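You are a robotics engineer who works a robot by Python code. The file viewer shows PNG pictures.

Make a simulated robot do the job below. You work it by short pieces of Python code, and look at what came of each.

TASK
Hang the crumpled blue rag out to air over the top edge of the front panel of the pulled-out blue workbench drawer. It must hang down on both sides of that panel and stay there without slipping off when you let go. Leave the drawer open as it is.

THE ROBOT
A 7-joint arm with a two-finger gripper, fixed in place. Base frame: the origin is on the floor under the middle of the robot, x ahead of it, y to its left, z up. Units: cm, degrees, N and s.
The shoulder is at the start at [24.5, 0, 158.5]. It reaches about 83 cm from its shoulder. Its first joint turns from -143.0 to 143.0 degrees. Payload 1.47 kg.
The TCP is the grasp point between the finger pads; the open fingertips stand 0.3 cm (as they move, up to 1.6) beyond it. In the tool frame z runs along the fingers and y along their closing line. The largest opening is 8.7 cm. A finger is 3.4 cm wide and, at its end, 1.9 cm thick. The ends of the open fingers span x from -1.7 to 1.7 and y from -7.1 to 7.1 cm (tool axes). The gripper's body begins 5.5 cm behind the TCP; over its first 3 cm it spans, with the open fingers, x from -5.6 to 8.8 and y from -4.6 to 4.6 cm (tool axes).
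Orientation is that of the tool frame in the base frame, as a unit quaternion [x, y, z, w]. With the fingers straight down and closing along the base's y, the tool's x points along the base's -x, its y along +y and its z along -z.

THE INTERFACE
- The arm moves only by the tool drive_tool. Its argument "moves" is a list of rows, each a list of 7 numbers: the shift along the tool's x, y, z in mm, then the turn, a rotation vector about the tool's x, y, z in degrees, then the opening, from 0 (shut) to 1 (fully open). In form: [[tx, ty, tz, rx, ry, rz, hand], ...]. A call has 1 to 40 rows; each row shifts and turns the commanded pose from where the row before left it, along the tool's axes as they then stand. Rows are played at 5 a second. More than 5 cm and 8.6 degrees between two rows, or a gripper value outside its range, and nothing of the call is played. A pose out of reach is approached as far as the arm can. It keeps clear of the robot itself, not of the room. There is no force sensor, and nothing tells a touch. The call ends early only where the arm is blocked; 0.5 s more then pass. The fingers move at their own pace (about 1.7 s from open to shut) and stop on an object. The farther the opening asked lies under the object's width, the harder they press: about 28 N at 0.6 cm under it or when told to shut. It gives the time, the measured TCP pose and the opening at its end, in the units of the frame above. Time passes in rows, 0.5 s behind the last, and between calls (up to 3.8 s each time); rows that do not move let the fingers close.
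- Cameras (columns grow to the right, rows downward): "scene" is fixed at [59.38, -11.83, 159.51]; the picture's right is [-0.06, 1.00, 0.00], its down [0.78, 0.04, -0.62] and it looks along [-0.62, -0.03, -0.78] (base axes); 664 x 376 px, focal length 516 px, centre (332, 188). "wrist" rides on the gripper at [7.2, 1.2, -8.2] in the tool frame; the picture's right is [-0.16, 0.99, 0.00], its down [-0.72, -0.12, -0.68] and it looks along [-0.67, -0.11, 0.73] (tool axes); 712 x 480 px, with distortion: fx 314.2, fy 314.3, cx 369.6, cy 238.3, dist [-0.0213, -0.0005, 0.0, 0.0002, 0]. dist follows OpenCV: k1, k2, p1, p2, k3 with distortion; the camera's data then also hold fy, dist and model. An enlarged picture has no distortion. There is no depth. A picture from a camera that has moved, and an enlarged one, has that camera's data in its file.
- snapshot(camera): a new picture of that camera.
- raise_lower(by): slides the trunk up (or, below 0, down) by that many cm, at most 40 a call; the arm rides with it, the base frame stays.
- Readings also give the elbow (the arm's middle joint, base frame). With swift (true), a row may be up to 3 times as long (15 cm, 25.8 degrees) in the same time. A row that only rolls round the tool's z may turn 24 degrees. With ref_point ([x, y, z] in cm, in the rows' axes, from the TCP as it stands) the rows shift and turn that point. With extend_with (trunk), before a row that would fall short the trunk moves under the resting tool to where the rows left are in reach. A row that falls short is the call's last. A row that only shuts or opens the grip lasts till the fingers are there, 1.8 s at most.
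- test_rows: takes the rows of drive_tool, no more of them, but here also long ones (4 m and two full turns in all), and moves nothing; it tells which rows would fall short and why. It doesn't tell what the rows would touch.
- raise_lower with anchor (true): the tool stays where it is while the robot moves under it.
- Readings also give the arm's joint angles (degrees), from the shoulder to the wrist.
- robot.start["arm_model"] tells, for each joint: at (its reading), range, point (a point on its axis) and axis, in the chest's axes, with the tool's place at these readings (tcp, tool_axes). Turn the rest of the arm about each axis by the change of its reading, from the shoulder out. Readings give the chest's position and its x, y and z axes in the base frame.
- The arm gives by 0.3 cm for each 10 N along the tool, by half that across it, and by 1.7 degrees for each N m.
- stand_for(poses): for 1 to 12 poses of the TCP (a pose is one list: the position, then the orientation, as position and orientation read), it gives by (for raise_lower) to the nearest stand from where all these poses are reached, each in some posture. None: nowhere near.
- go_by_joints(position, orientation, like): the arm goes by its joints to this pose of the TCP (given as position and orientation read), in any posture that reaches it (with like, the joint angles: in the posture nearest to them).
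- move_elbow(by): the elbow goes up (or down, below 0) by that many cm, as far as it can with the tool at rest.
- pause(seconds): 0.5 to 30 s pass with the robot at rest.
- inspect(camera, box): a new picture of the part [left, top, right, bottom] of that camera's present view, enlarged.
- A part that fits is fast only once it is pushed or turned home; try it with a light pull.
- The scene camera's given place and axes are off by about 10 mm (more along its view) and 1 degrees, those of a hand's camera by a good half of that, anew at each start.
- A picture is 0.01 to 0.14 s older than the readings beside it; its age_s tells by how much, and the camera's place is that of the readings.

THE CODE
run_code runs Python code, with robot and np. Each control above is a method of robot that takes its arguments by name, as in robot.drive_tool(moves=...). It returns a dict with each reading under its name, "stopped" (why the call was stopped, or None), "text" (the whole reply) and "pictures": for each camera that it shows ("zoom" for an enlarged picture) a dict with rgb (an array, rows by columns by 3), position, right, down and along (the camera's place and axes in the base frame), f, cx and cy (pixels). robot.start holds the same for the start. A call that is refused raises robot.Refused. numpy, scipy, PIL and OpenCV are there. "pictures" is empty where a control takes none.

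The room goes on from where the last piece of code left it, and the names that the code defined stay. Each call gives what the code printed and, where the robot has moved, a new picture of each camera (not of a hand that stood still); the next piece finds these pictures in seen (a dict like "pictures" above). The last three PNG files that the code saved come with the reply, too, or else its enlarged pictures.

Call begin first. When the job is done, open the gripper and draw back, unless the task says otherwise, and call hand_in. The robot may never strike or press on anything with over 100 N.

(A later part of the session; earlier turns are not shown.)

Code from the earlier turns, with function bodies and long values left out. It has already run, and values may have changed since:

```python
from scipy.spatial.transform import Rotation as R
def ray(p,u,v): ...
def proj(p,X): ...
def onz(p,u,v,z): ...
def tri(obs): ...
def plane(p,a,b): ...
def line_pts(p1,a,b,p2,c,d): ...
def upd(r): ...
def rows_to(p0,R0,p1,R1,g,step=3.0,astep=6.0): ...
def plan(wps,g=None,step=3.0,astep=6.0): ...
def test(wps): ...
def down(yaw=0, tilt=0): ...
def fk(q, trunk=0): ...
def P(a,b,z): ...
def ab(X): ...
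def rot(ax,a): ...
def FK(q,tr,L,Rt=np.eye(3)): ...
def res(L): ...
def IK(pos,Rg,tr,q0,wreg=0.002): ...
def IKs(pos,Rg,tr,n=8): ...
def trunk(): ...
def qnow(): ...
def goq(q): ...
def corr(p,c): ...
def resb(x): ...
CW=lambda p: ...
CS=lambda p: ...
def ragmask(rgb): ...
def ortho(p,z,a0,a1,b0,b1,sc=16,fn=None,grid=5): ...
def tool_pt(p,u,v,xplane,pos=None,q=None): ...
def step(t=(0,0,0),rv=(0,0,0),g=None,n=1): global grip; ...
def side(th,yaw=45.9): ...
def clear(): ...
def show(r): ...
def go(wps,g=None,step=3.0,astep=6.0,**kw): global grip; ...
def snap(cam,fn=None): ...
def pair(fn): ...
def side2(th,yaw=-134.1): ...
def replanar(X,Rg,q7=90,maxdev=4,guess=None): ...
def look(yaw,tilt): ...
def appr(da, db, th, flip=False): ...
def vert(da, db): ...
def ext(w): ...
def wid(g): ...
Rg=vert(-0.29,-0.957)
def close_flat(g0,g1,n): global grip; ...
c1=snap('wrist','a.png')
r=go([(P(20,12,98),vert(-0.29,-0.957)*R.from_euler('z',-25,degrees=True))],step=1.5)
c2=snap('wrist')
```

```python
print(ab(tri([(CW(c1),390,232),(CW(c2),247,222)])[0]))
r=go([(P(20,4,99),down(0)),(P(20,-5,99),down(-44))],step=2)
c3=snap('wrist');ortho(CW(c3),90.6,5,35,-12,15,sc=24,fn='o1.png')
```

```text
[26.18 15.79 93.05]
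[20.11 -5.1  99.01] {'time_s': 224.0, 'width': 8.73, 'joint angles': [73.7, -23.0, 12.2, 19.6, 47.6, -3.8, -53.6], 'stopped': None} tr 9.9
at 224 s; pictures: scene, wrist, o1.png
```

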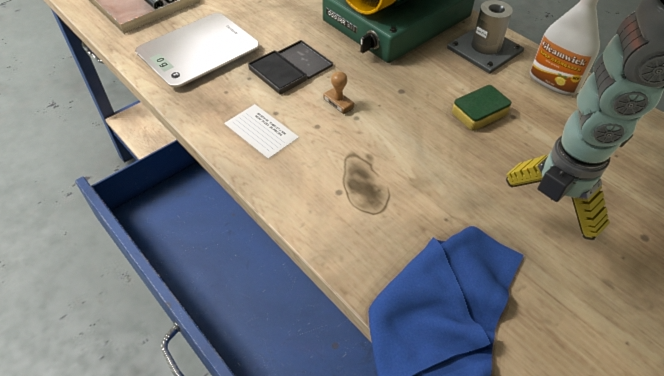

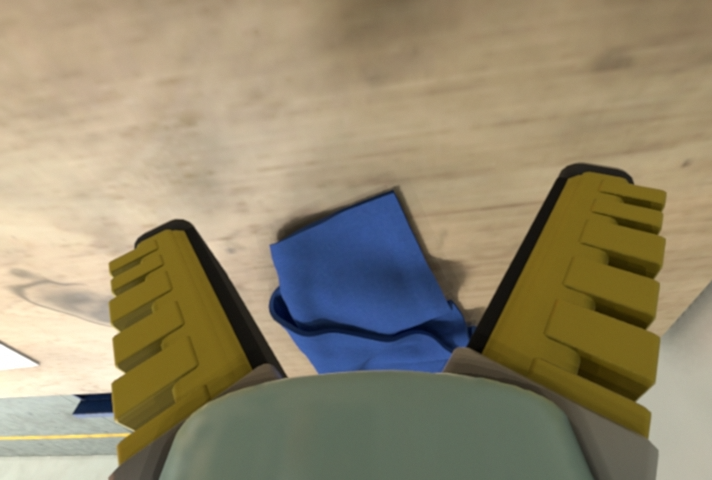

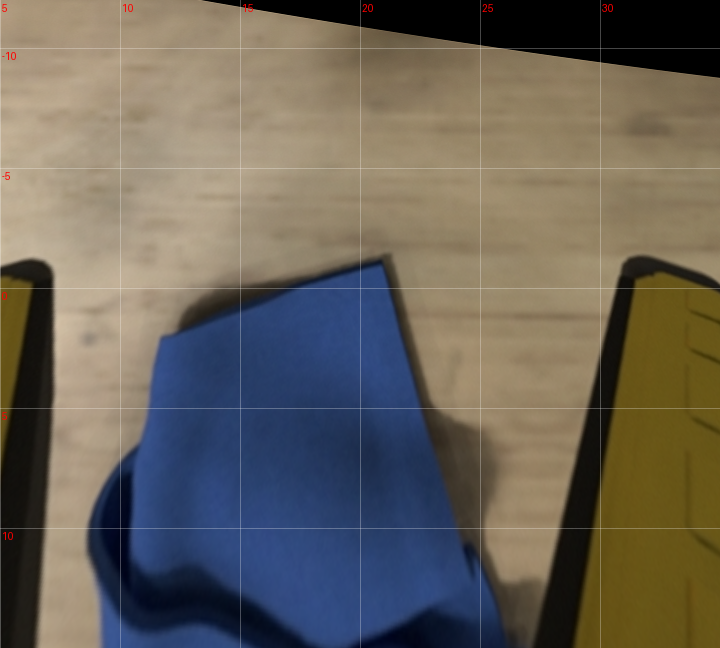

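```python
Rg=vert(0.87,0.49)
r=go([(P(19.4,1.7,96),Rg)],step=1.5)
r=upd(robot.raise_lower(by=-3));show(r)
r=go([(P(19.4,1.7,90.55+ext(8.7)),Rg)],step=0.7)
snap('wrist','a.png')
r=close_flat(1.0,0.3,10)
```

```text
[19.29  1.66 96.05] {'time_s': 225.5, 'width': 8.73, 'joint angles': [101.0, -18.2, 18.0, 19.6, 49.0, -8.9, -42.6], 'stopped': None} tr 9.6
[19.41  1.53 93.01] {'time_s': 226.5, 'width': 8.73, 'joint angles': [101.6, -18.0, 17.9, 19.3, 50.0, -8.8, -44.7], 'stopped': None} tr 6.6
[19.24  1.83 90.93] {'time_s': 227.6, 'width': 8.73, 'joint angles': [95.9, -16.3, 13.6, 16.9, 50.0, -7.7, -48.7], 'stopped': None} tr 6.6
[19.34  1.79 92.27] {'time_s': 230.5, 'width': 2.53, 'joint angles': [99.5, -17.3, 15.9, 18.4, 48.6, -8.5, -45.7], 'stopped': None} tr 6.6
at 231 s; pictures: scene, wrist, a.png
```

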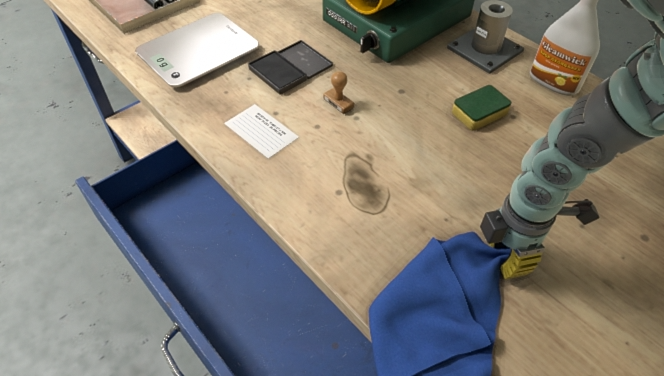

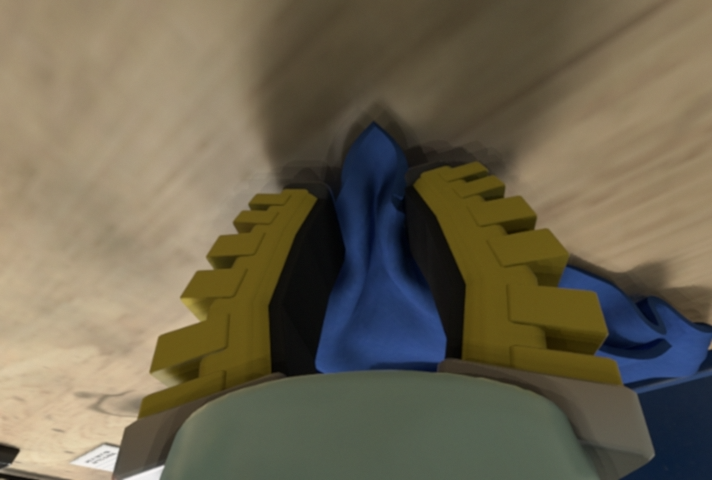

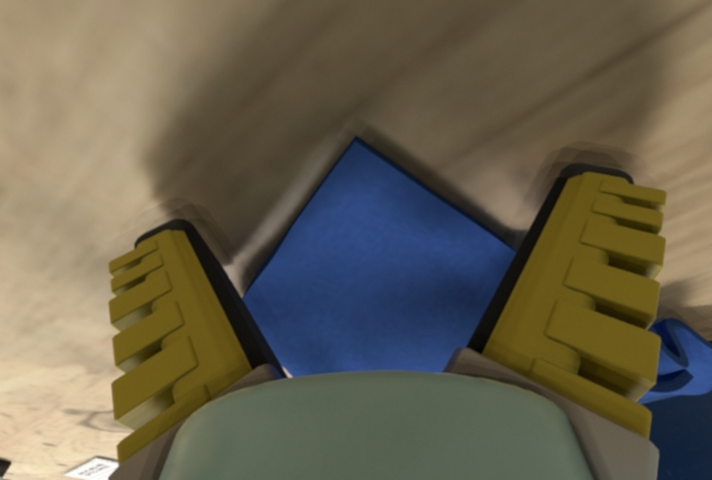

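```python
r=step((0,0,2.0))
r=close_flat(0.3,0.0,3)
snap('wrist','a.png')
r=go([(P(19,4,98),Rg)],step=1.0)
```

```text
[19.36  1.96 91.99] {'time_s': 233.4, 'width': 0.0, 'joint angles': [99.6, -17.2, 15.7, 18.4, 48.2, -8.5, -45.7], 'stopped': None} tr 6.6
[19.03  3.99 97.86] {'time_s': 235.0, 'width': 0.0, 'joint angles': [116.4, -21.1, 31.9, 24.8, 49.7, -10.6, -26.8], 'stopped': None} tr 6.6
at 235 s; pictures: scene, wrist, a.png
```

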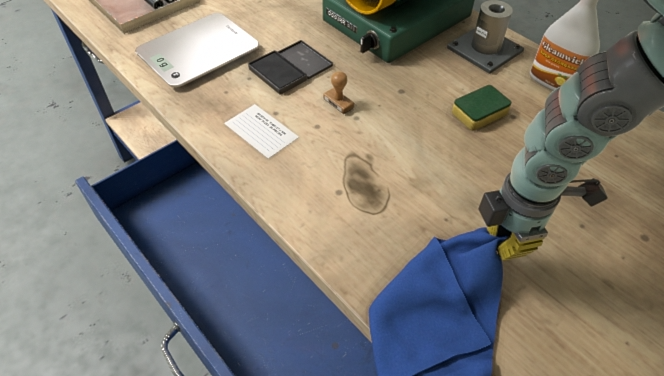

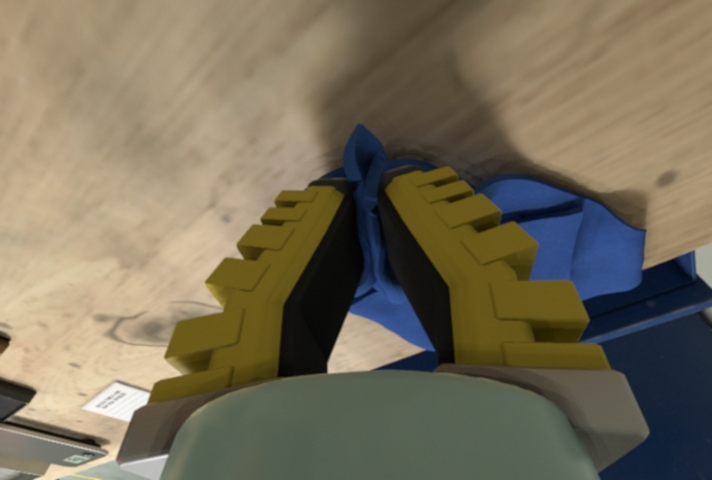

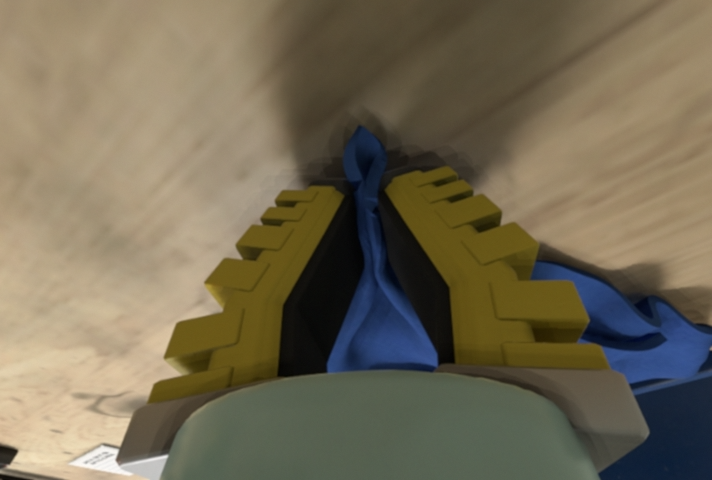

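```python
r=upd(robot.raise_lower(by=13));show(r)
r=go([(P(19,14,111),vert(1,0.2))],step=1.5)
pair('a.png')
r=upd(robot.raise_lower(by=15));show(r)
pair('b.png')
r=go([(P(18,32,127),vert(1,0))],step=1.5)
r=upd(robot.pause(seconds=1))
```

```text
[ 19.13   3.98 110.93] {'time_s': 237.2, 'width': 0.0, 'joint angles': [116.1, -20.8, 30.8, 24.6, 49.4, -10.8, -28.6], 'stopped': None} tr 20.1
[ 18.73  14.   111.28] {'time_s': 239.4, 'width': 0.0, 'joint angles': [126.6, -19.7, 20.4, 30.6, 23.5, -19.6, -47.0], 'stopped': None} tr 19.1
[ 18.72  13.79 126.2 ] {'time_s': 242.3, 'width': 0.0, 'joint angles': [128.1, -19.8, 21.9, 30.7, 24.9, -19.5, -46.5], 'stopped': None} tr 33.7
[ 18.18  32.23 127.1 ] {'time_s': 245.9, 'width': 0.0, 'joint angles': [85.1, -11.8, -33.1, 26.4, -57.9, -20.6, -57.0], 'stopped': None} tr 33.8
at 247 s; pictures: scene, wrist, a.png, b.png
```

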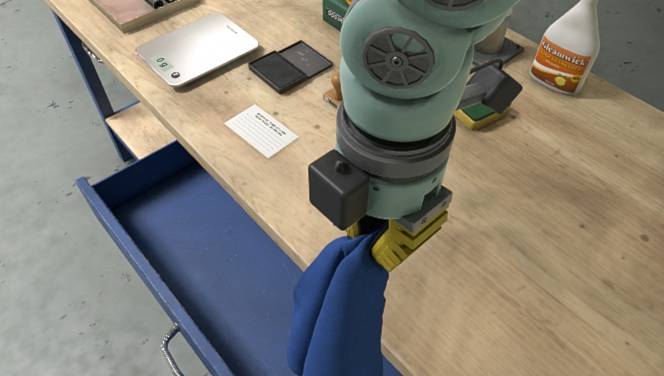

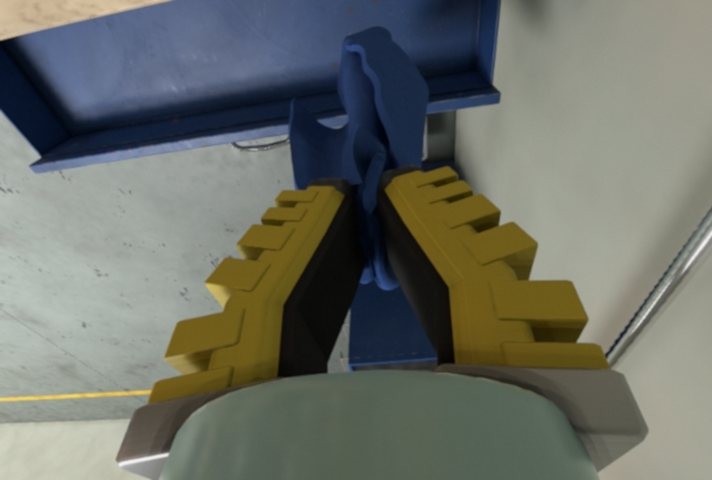

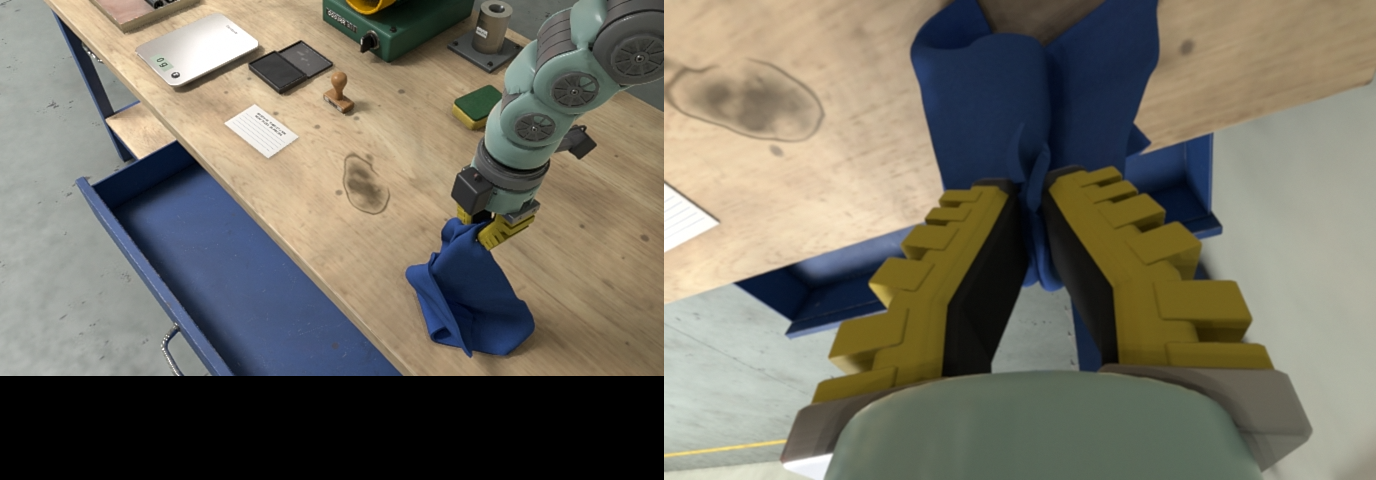

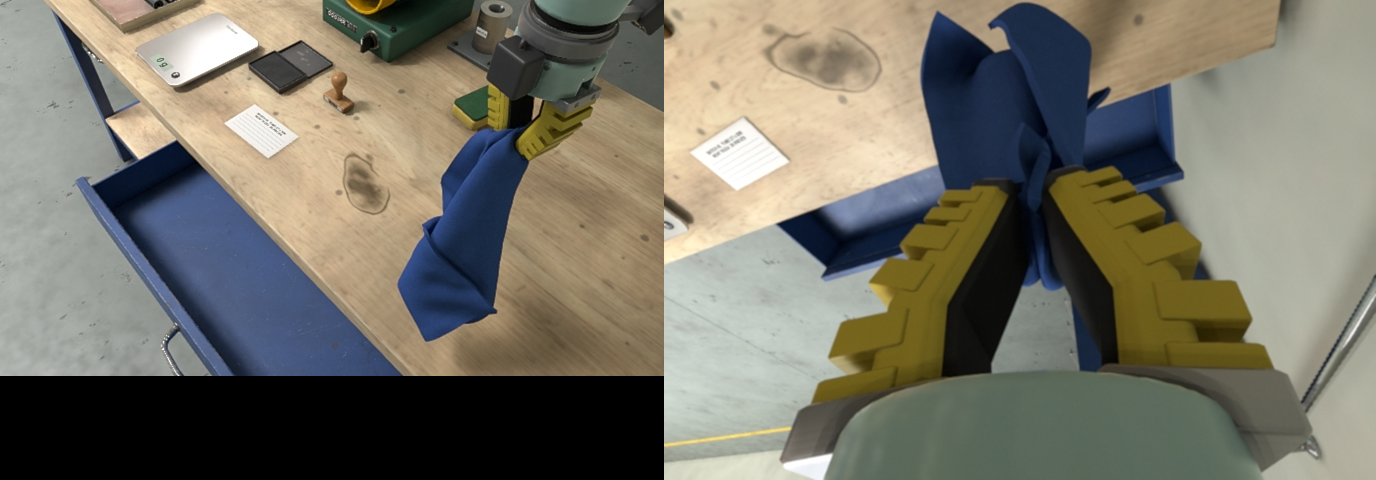

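```python
Rg=vert(1,0)
r=replanar(P(15,38,126),Rg,q7=0,maxdev=6)
if r is not None:
    t=test([(P(14.5,52,126),Rg)])
    if 'every row' in t['text']:
        r=go([(P(14.5,52,126),Rg)],step=1.2)
        r=upd(robot.raise_lower(by=-15));show(r)
```

```text
target [ 48.89  -3.96   1.13  25.64   2.22 -30.23  -4.28] err 0.0 dev 1.8 zmin 124.9
[ 14.98  38.08 125.96] {'time_s': 253.7, 'width': 0.0, 'joint angles': [48.4, -3.9, 1.3, 25.4, 2.6, -30.0, -3.9], 'stopped': None} tr 34.1
every row is in reach
[ 14.75  51.85 126.18] {'time_s': 256.7, 'width': 0.0, 'joint angles': [46.4, 9.0, 1.1, 12.3, 2.1, -25.5, -4.0], 'stopped': None} tr 34.1
[ 14.54  51.84 110.95] {'time_s': 259.0, 'width': 0.0, 'joint angles': [46.7, 9.1, 0.9, 12.1, 1.6, -25.2, -3.8], 'stopped': None} tr 19.1
at 259 s; pictures: scene, wrist
```

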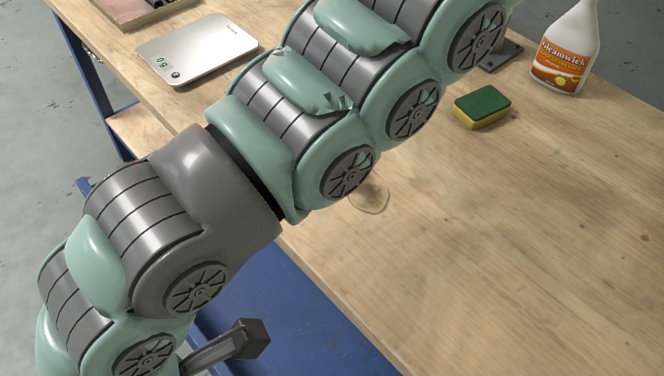

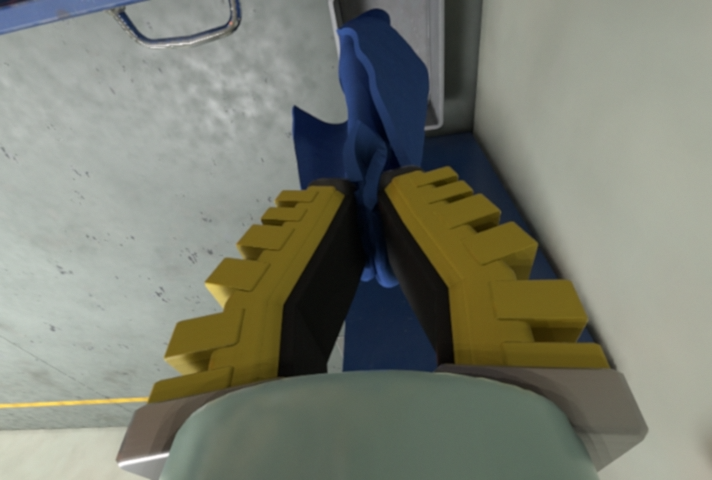

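```python
r=upd(robot.raise_lower(by=-20));show(r)
r=go([(P(14.5,46,90),Rg)],step=1.0)
pair('a.png')
r=go([(P(14.5,41,89.5),Rg)],step=0.8)
pair('b.png')
r=go([(P(14.5,36,89.5),Rg)],step=0.8)
```

```text
[14.45 51.8  90.96] {'time_s': 265.2, 'width': 0.0, 'joint angles': [47.4, 9.0, 0.5, 12.4, 0.8, -25.5, -3.9], 'stopped': None} tr -1.0
[14.46 45.87 89.97] {'time_s': 267.0, 'width': 0.0, 'joint angles': [47.6, 3.3, 0.9, 18.1, 1.6, -27.5, -4.0], 'stopped': None} tr -1.0
[14.69 41.16 89.51] {'time_s': 269.4, 'width': 0.0, 'joint angles': [48.1, -0.8, 1.1, 21.7, 2.3, -28.2, -4.0], 'stopped': None} tr -1.0
[14.45 35.97 89.54] {'time_s': 271.7, 'width': 0.0, 'joint angles': [49.7, -4.8, 2.1, 25.0, 4.3, -28.5, -5.2], 'stopped': None} tr -1.0
at 272 s; pictures: scene, wrist, a.png, b.png
```

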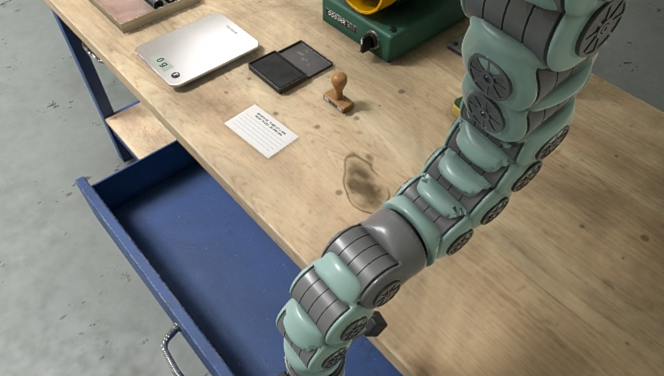

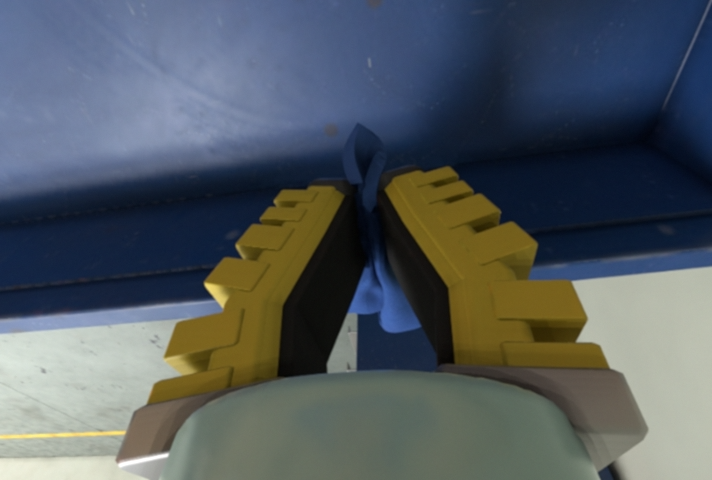

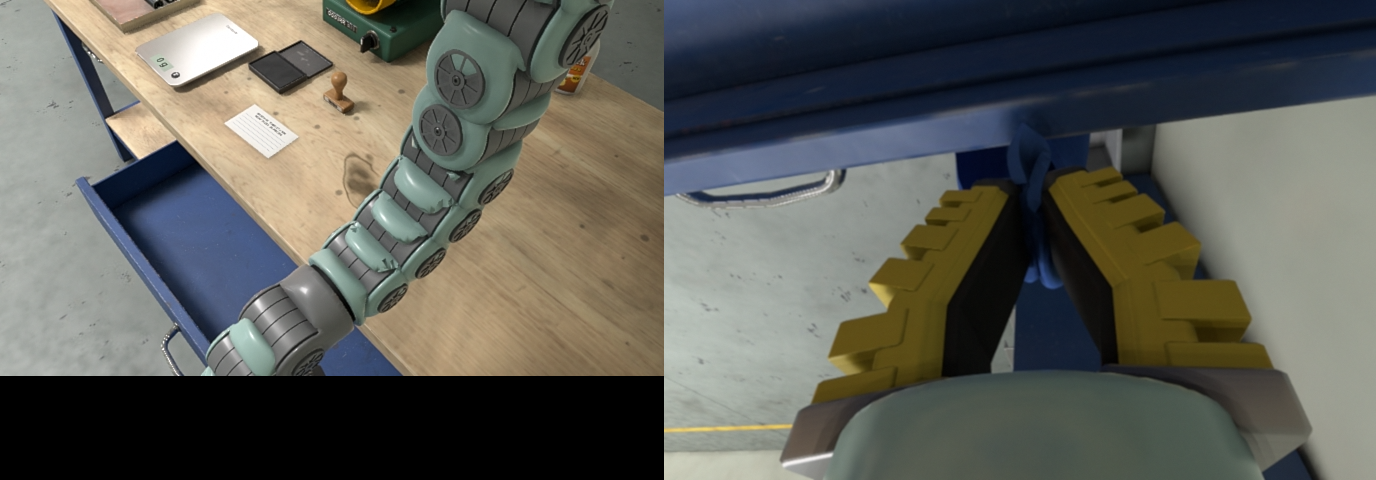

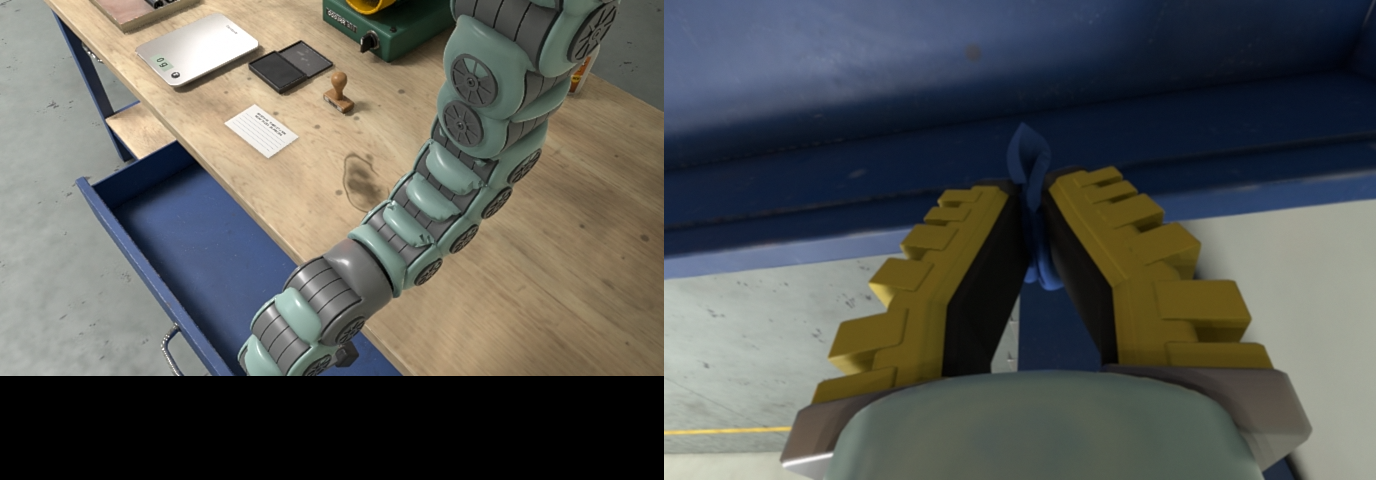

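```python
r=go([(P(14.5,32,91.5),Rg)],step=0.8)
r=upd(robot.raise_lower(by=4));show(r)
r=go([(P(14.5,27,95.5),Rg)],step=0.8)
```

```text
[14.47 32.04 91.7 ] {'time_s': 274.4, 'width': 0.0, 'joint angles': [51.3, -8.6, 2.8, 28.9, 4.9, -29.8, -4.9], 'stopped': None} tr -1.0
[14.5  31.94 95.6 ] {'time_s': 275.5, 'width': 0.0, 'joint angles': [51.3, -8.6, 2.8, 29.0, 4.9, -29.9, -4.9], 'stopped': None} tr 3.0
[14.54 27.04 95.59] {'time_s': 277.4, 'width': 0.0, 'joint angles': [54.4, -12.2, 4.4, 30.6, 6.9, -28.5, -5.7], 'stopped': None} tr 3.0
at 277 s; pictures: scene, wrist
```

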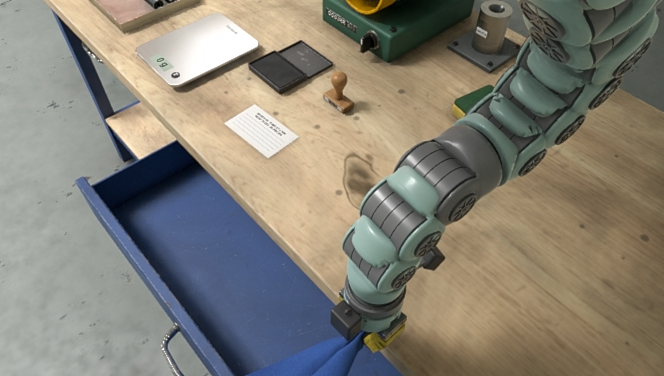

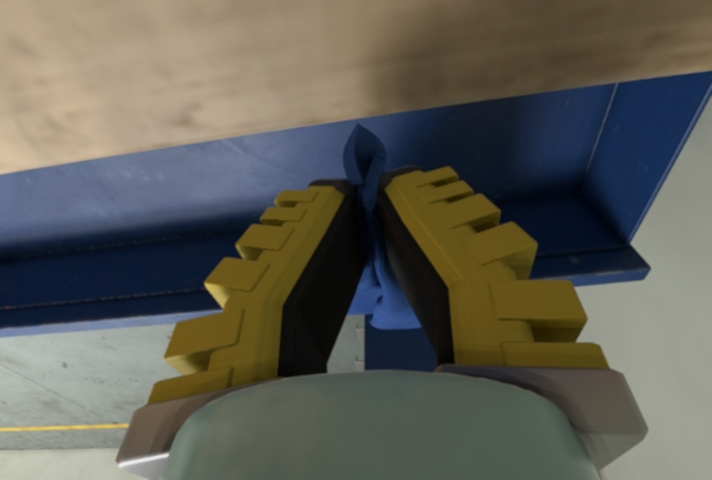

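```python
r=go([(P(14.5,27,95.6),Rg*R.from_euler('z',50,degrees=True))],astep=7)
d1=snap('wrist','a.png')
r=go([(P(14.5,27,95.6),Rg*R.from_euler('z',-50,degrees=True))],astep=7)
d2=snap('wrist')
```

```text
[14.49 27.16 95.43] {'time_s': 280.2, 'width': 0.0, 'joint angles': [66.2, -12.1, -6.8, 30.4, -11.1, -28.4, 20.6], 'stopped': None} tr 3.0
[14.48 26.74 95.56] {'time_s': 284.0, 'width': 0.0, 'joint angles': [48.2, -12.4, 10.5, 30.5, 16.6, -27.7, -42.8], 'stopped': None} tr 3.0
at 284 s; pictures: scene, wrist, a.png
```

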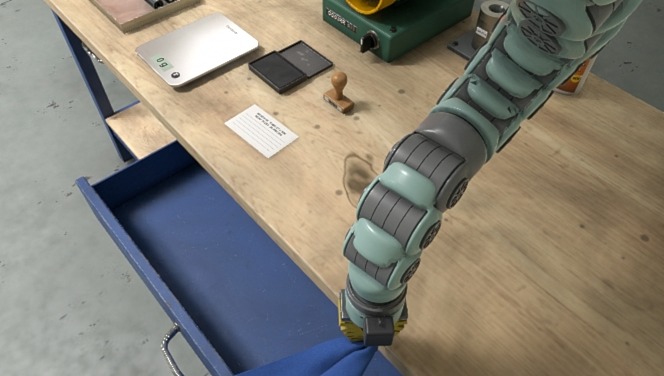

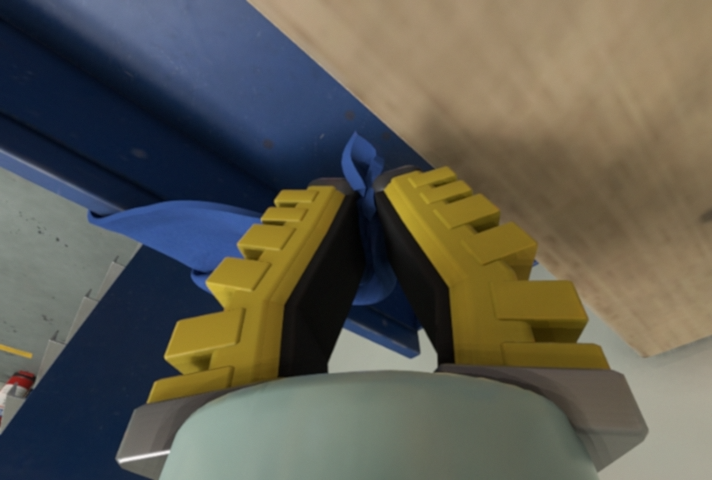

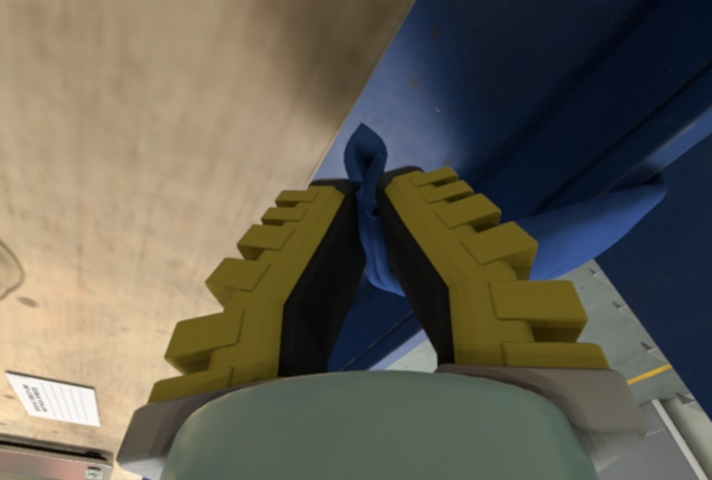

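```python
print(ab(onz(CW(d1),666,182,86)),ab(onz(CW(d2),88,215,86)))
r=go([(P(14.5,27,95.6),Rg)],astep=7)
```

```text
[21.43 45.72 86.  ] [ 3.57 44.87 86.  ]
[14.58 27.08 95.8 ] {'time_s': 286.3, 'width': 0.0, 'joint angles': [59.8, -12.2, -0.6, 30.8, -0.8, -28.9, -16.1], 'stopped': None} tr 3.0
at 286 s; pictures: scene, wrist
```

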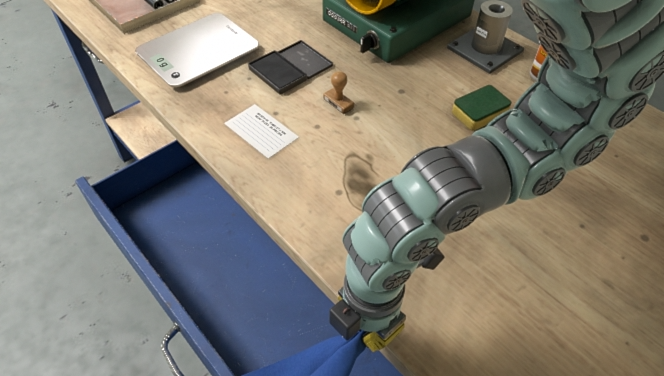

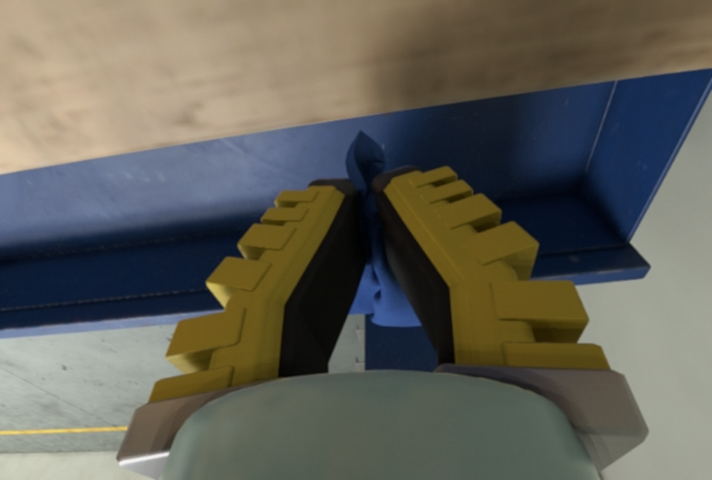

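```python
r=upd(robot.raise_lower(by=3,anchor=True));show(r)
wps=[(P(16,15,94),Rg),(P(19,0,93.5),Rg)]
t=test(wps+[(P(20,-10,93.5),Rg)])
r=go(wps,step=1.0)
```

```text
[14.56 27.14 95.76] {'time_s': 287.4, 'width': 0.0, 'joint angles': [60.7, -11.0, -0.8, 27.9, -1.4, -26.3, -17.2], 'stopped': None} tr 5.8
every row is in reach
[18.96 -0.09 93.52] {'time_s': 293.7, 'width': 0.0, 'joint angles': [60.4, -21.7, 5.1, 21.5, 12.1, -7.1, -18.4], 'stopped': None} tr 5.9
at 294 s; pictures: scene, wrist
```

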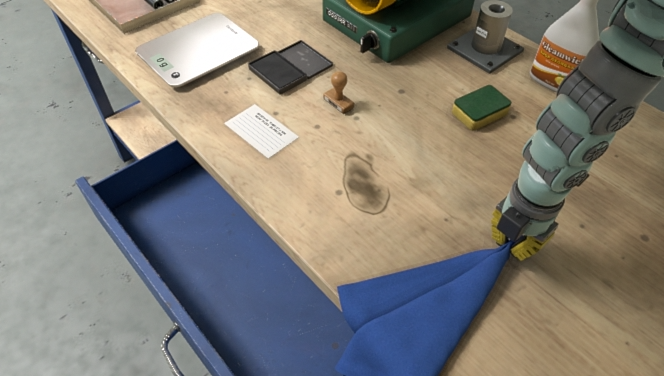

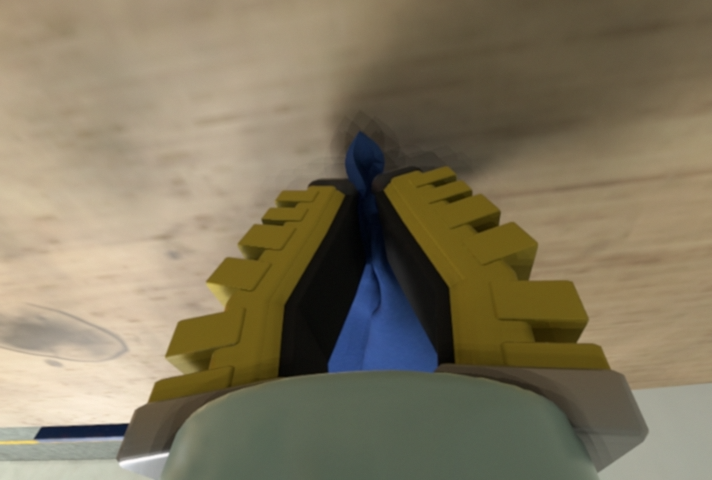

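```python
r=go([(P(20,-9,93.3),Rg)],step=1.0)
```

```text
[19.93 -8.95 93.17] {'time_s': 299.5, 'width': 0.0, 'joint angles': [81.3, -19.1, 14.2, 12.4, 125.2, -6.2, -139.6], 'stopped': None} tr 6.0
at 300 s; pictures: scene, wrist
```

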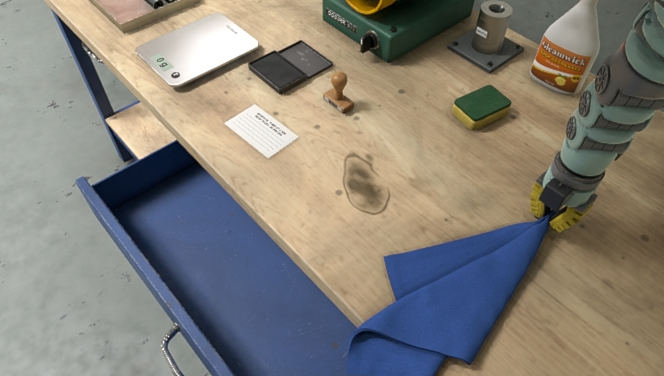

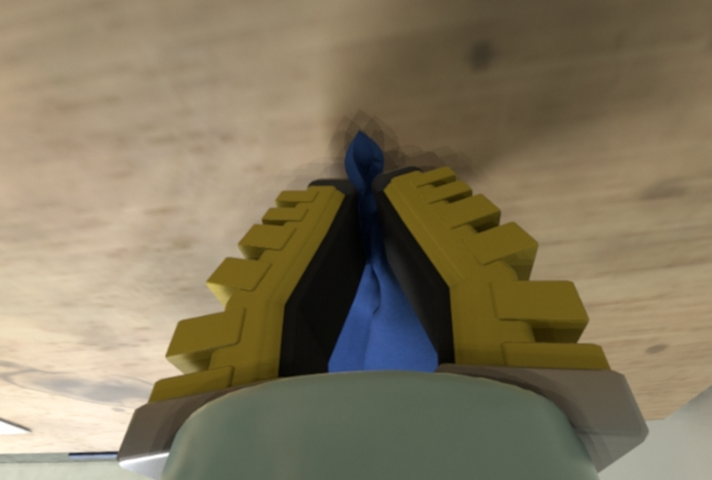

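```python
r=step(g=0.7);r=step(n=1)
r=upd(robot.raise_lower(by=17));show(r)
r=replanar(P(18,8,112),down(-44,18),maxdev=12,guess=np.array([44,-18,0,25,0,-15,0.]))
r=step(g=1.0)
e1=snap('wrist');ortho(CW(e1),91,-5,42,-15,38,fn='o1.png')
```

```text
[ 19.96  -9.09 110.18] {'time_s': 303.7, 'width': 6.24, 'joint angles': [82.3, -19.1, 14.7, 12.5, 124.3, -6.3, -138.9], 'stopped': None} tr 23.0
target [ 43.01 -17.77  -2.69  27.56  -4.23 -24.95  -1.06] err 0.0 dev 12.1 zmin 109.4
at 304 s; pictures: scene, wrist, o1.png
```

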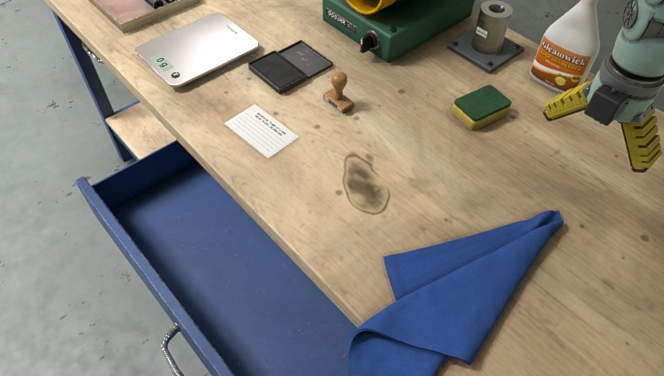

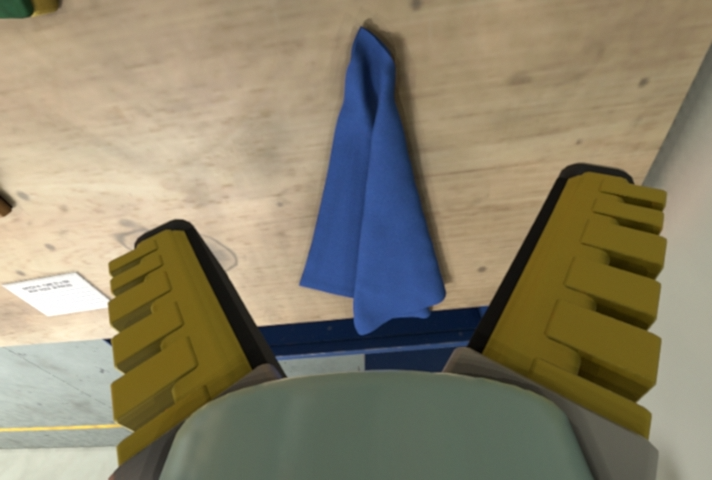

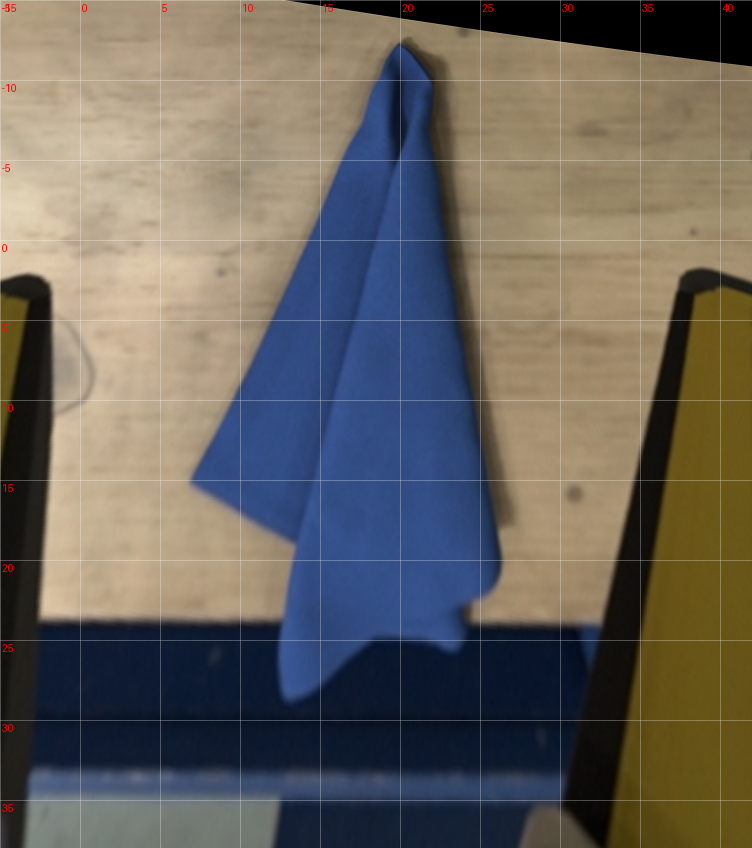

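```python
S8=seen['scene']
X,e=tri([(CW(e1),300,286),(CS(S8),384,256)]);print(ab(X),e)
Rg=vert(-0.28,-0.96)
r=replanar(P(9.5,14.3,108),Rg,maxdev=16,guess=np.array([70,-15,10,22,10,-15,-100.]))
```

```text
[ 6.79 15.55 90.87] [0.07, 0.07]
target [  51.29  -14.64   13.32   21.63   28.25  -14.33 -115.72] err 0.0 dev 2.6 zmin 107.6
refused it found no way there; nothing moved
at 304 s; pictures: scene, wrist
```

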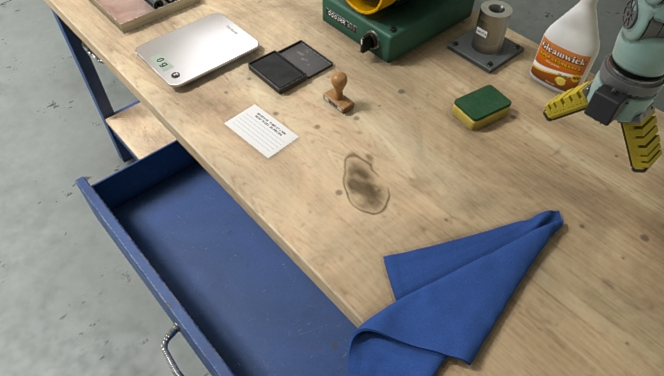

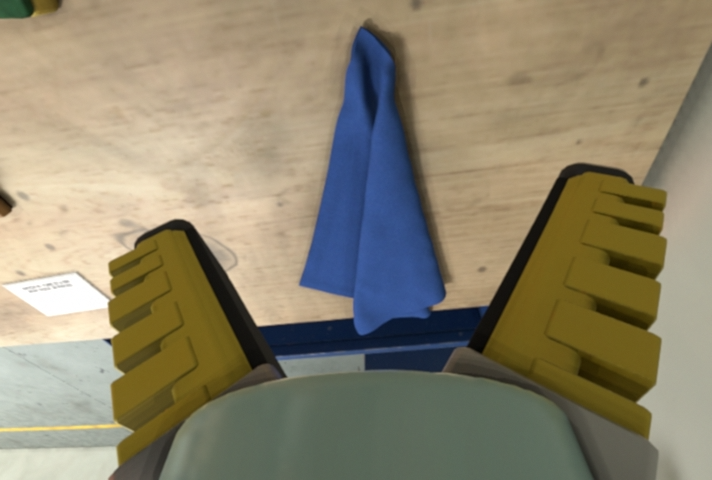

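```python
r=go([(P(20,8,110),down(-44))])
r=replanar(P(9.5,14.6,108),Rg,maxdev=16,guess=np.array([90,-15,5,22,10,-15,-140.]))
if r is not None:
    for tgt in (P(-5,10,112),P(-15,12,112),P(-15,12,108),P(-15,18,108)):
        print(ab(tgt),end=' ');t=test([(tgt,Rg)])
```

```text
[ 19.77   8.08 110.18] {'time_s': 306.1, 'width': 8.73, 'joint angles': [123.9, -17.2, 17.9, 23.5, 33.1, -13.9, -76.5], 'stopped': None} tr 23.0
target [  84.83  -12.11   12.92   21.71   26.93  -16.94 -148.76] err 0.0 dev 2.0 zmin 108.0
[  9.59  14.67 108.03] {'time_s': 308.2, 'width': 8.73, 'joint angles': [78.1, -12.7, 13.4, 21.8, 27.5, -16.5, -141.7], 'stopped': None} tr 23.0
[ -5.  10. 112.] every row is in reach
[-15.  12. 112.] would fall short: row 2 (row 2: the arm would meet the robot's body; short by 7.3 cm and 0.0 degrees; another posture of the arm reaches the last pose; with extend_with the robot looks for a place from which the rows are in reach)
[-15.  12. 108.] would fall short: row 2 (row 2: the arm would meet the robot's body; short by 9.0 cm and 0.0 degrees; the last pose is in reach with the trunk moved by -5.0 cm; with extend_with the robot looks for a place from which the rows are in reach)
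[-15.  18. 108.] would fall short: row 2 (row 2: the arm would meet the robot's body; short by 7.1 cm and 0.0 degrees; the last pose is in reach with the trunk moved by -5.0 cm; with extend_with the robot looks for a place from which the rows are in reach)
at 308 s; pictures: scene, wrist
```

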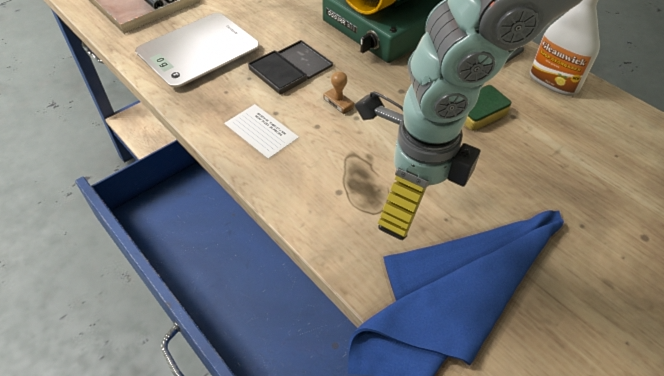

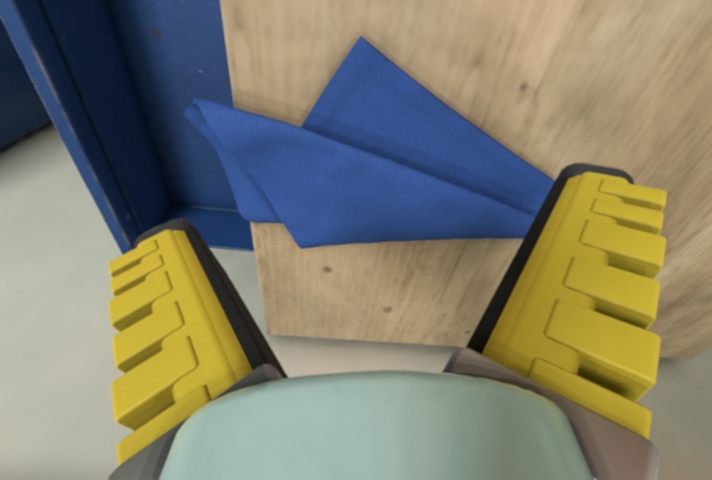

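```python
e2=seen['wrist']
X,e=tri([(CW(e1),300,286),(CS(S8),384,256),(CW(e2),361,36)]);print(ab(X),e)
r=upd(robot.raise_lower(by=-14));show(r)
r=go([(P(9.4,14.7,90.5+ext(8.0)),Rg)],step=0.7,g=0.9)
snap('wrist','a.png')
r=close_flat(0.9,0.3,9)
```

```text
[ 6.72 15.5  90.82] [0.14, 0.03, 0.12]
[ 9.47 14.64 94.06] {'time_s': 310.5, 'width': 8.73, 'joint angles': [78.1, -12.6, 13.2, 21.7, 27.5, -16.5, -141.8], 'stopped': None} tr 9.0
[ 9.36 14.55 90.98] {'time_s': 312.0, 'width': 7.9, 'joint angles': [72.6, -10.3, 10.2, 17.5, 27.2, -13.6, -145.5], 'stopped': None} tr 9.0
[ 9.43 14.69 91.85] {'time_s': 315.7, 'width': 2.63, 'joint angles': [73.1, -11.1, 11.1, 18.8, 27.8, -14.5, -143.9], 'stopped': None} tr 9.0
at 316 s; pictures: scene, wrist, a.png
```

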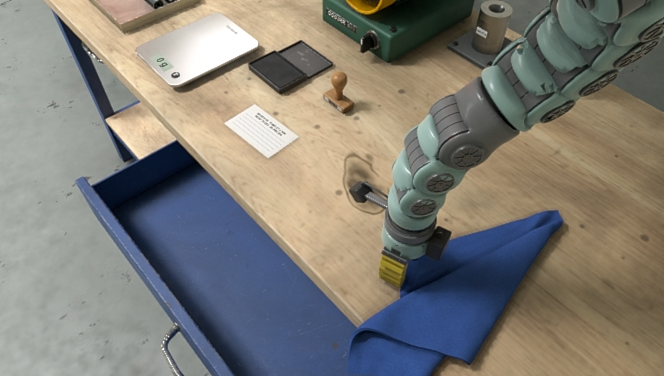

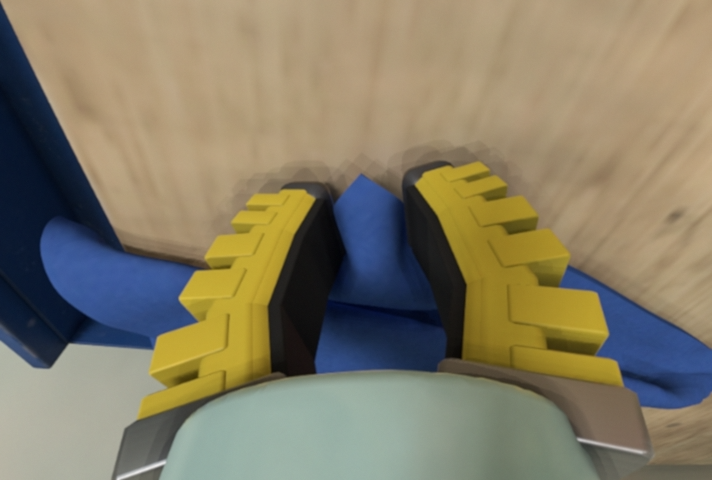

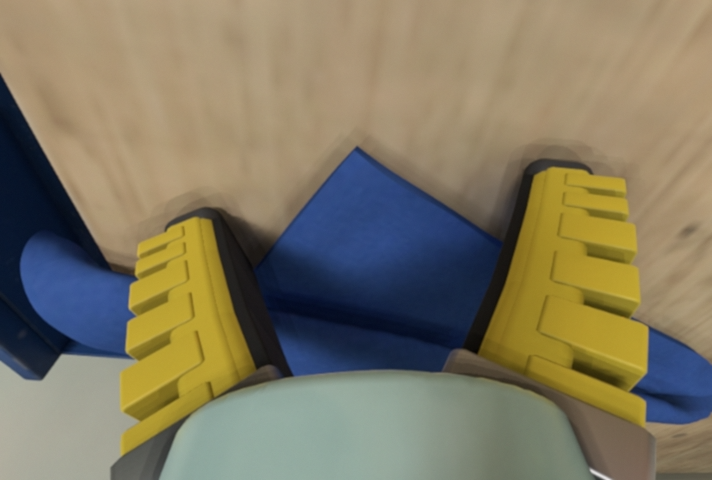

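```python
r=close_flat(0.3,0.0,3)
r=go([(P(8,14,94),Rg)],step=0.8)
t=test([(P(0,10,95),Rg),(P(-6,8,95),Rg)])
r=go([(P(0,10,95),Rg)],step=1.0)
```

```text
[ 9.52 14.64 92.05] {'time_s': 322.3, 'width': 0.46, 'joint angles': [73.1, -11.2, 11.3, 18.9, 28.2, -14.5, -143.8], 'stopped': None} tr 9.0
[ 7.93 14.06 94.02] {'time_s': 323.5, 'width': 0.46, 'joint angles': [77.2, -12.2, 15.5, 20.9, 34.0, -16.0, -143.8], 'stopped': None} tr 8.9
would fall short: row 2 (row 2: the arm would meet the robot's body; short by 2.2 cm and 0.0 degrees; another posture of the arm reaches the last pose; with extend_with the robot looks for a place from which the rows are in reach)
[-0.08 10.   95.05] {'time_s': 325.8, 'width': 0.46, 'joint angles': [61.2, -12.6, 23.3, 15.8, 69.8, -12.5, -155.5], 'stopped': None} tr 8.8
at 326 s; pictures: scene, wrist
```

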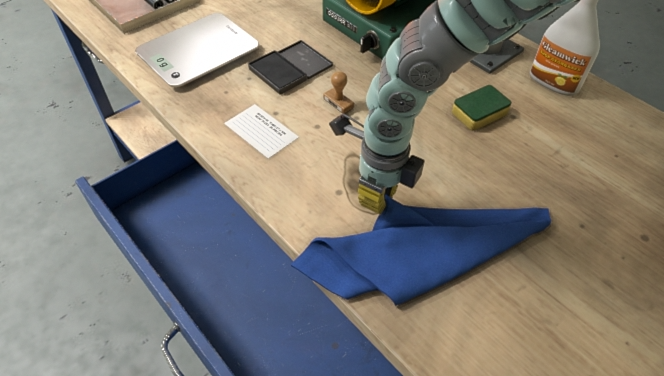

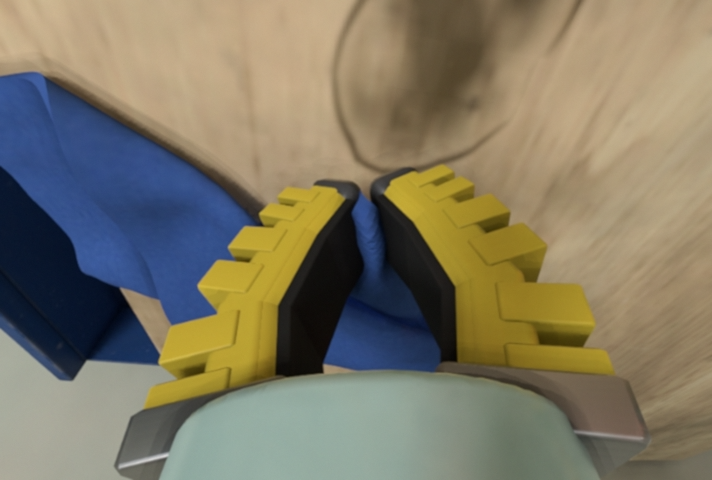

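```python
r=upd(robot.raise_lower(by=9));show(r)
snap('scene','a.png')
r=go([(P(3,7,106),Rg)],step=1.0)
r=upd(robot.raise_lower(by=5));show(r)
```

```text
[ -0.03   9.94 104.02] {'time_s': 327.6, 'width': 0.46, 'joint angles': [60.7, -12.6, 23.1, 15.7, 69.9, -12.4, -155.6], 'stopped': None} tr 18.0
[  3.11   7.   105.97] {'time_s': 329.0, 'width': 0.46, 'joint angles': [67.8, -15.9, 25.8, 18.9, 66.8, -11.5, -149.5], 'stopped': None} tr 18.0
[  3.11   6.99 111.  ] {'time_s': 330.3, 'width': 0.46, 'joint angles': [69.1, -15.8, 26.3, 19.0, 67.3, -11.7, -150.2], 'stopped': None} tr 22.8
at 330 s; pictures: scene, wrist, a.png
```

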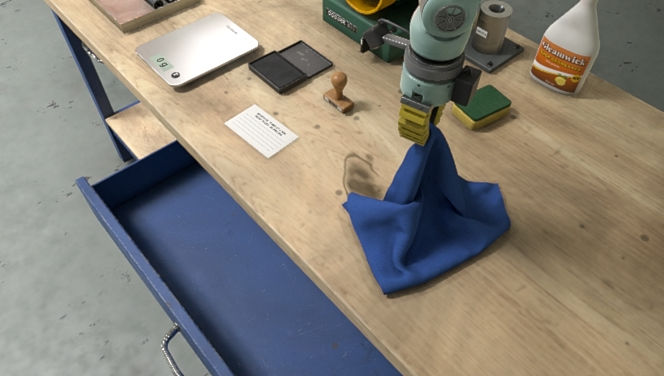

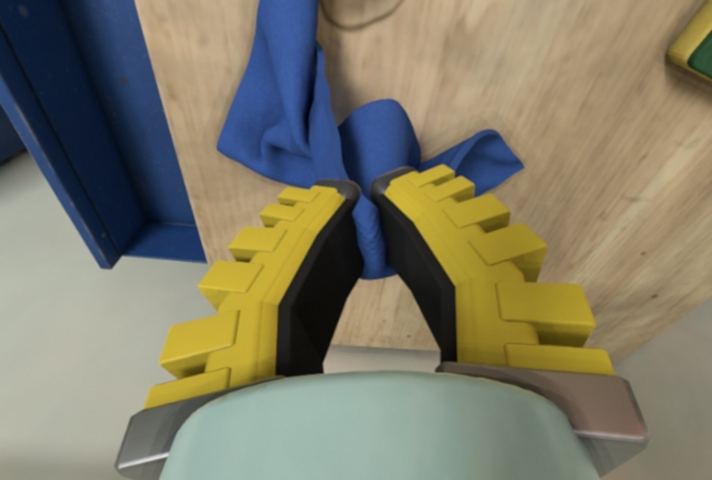

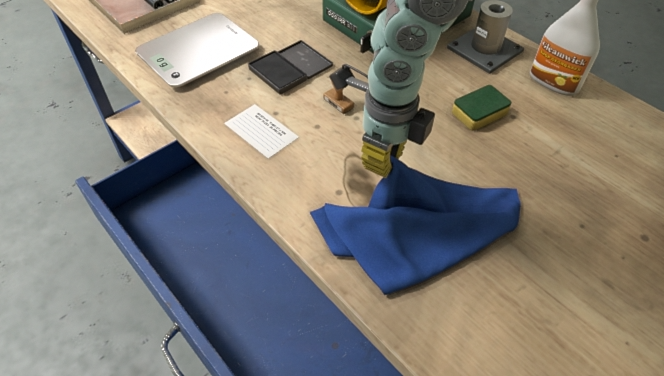

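```python
r=upd(robot.raise_lower(by=10));show(r)
Rg=vert(0.7,0.7);print(ab(Rg.as_matrix()[:,0]))
wps=[(P(9,8,122),vert(0.3,-1)),(P(14,10,122),vert(1,-0.2)),(P(18,8,120),Rg)]
t=test(wps)
if 'every row' in t['text']:
    r=go(wps,step=1.5,astep=6)
```

```text
[  2.92   7.   120.02] {'time_s': 332.4, 'width': 0.46, 'joint angles': [68.7, -16.3, 27.0, 19.4, 67.7, -11.6, -148.2], 'stopped': "the arm was blocked (arm near the robot's body); the commanded pose is now the measured one"} tr 31.6
  !! stopped: the arm was blocked (arm near the robot's body); the commanded pose is now the measured one
[ 0.71 -0.71  0.  ]
every row is in reach
[ 18.09   8.04 119.92] {'time_s': 338.2, 'width': 0.39, 'joint angles': [124.0, -17.5, 21.7, 24.7, 37.2, -14.8, -26.6], 'stopped': None} tr 31.1
at 338 s; pictures: scene, wrist
```

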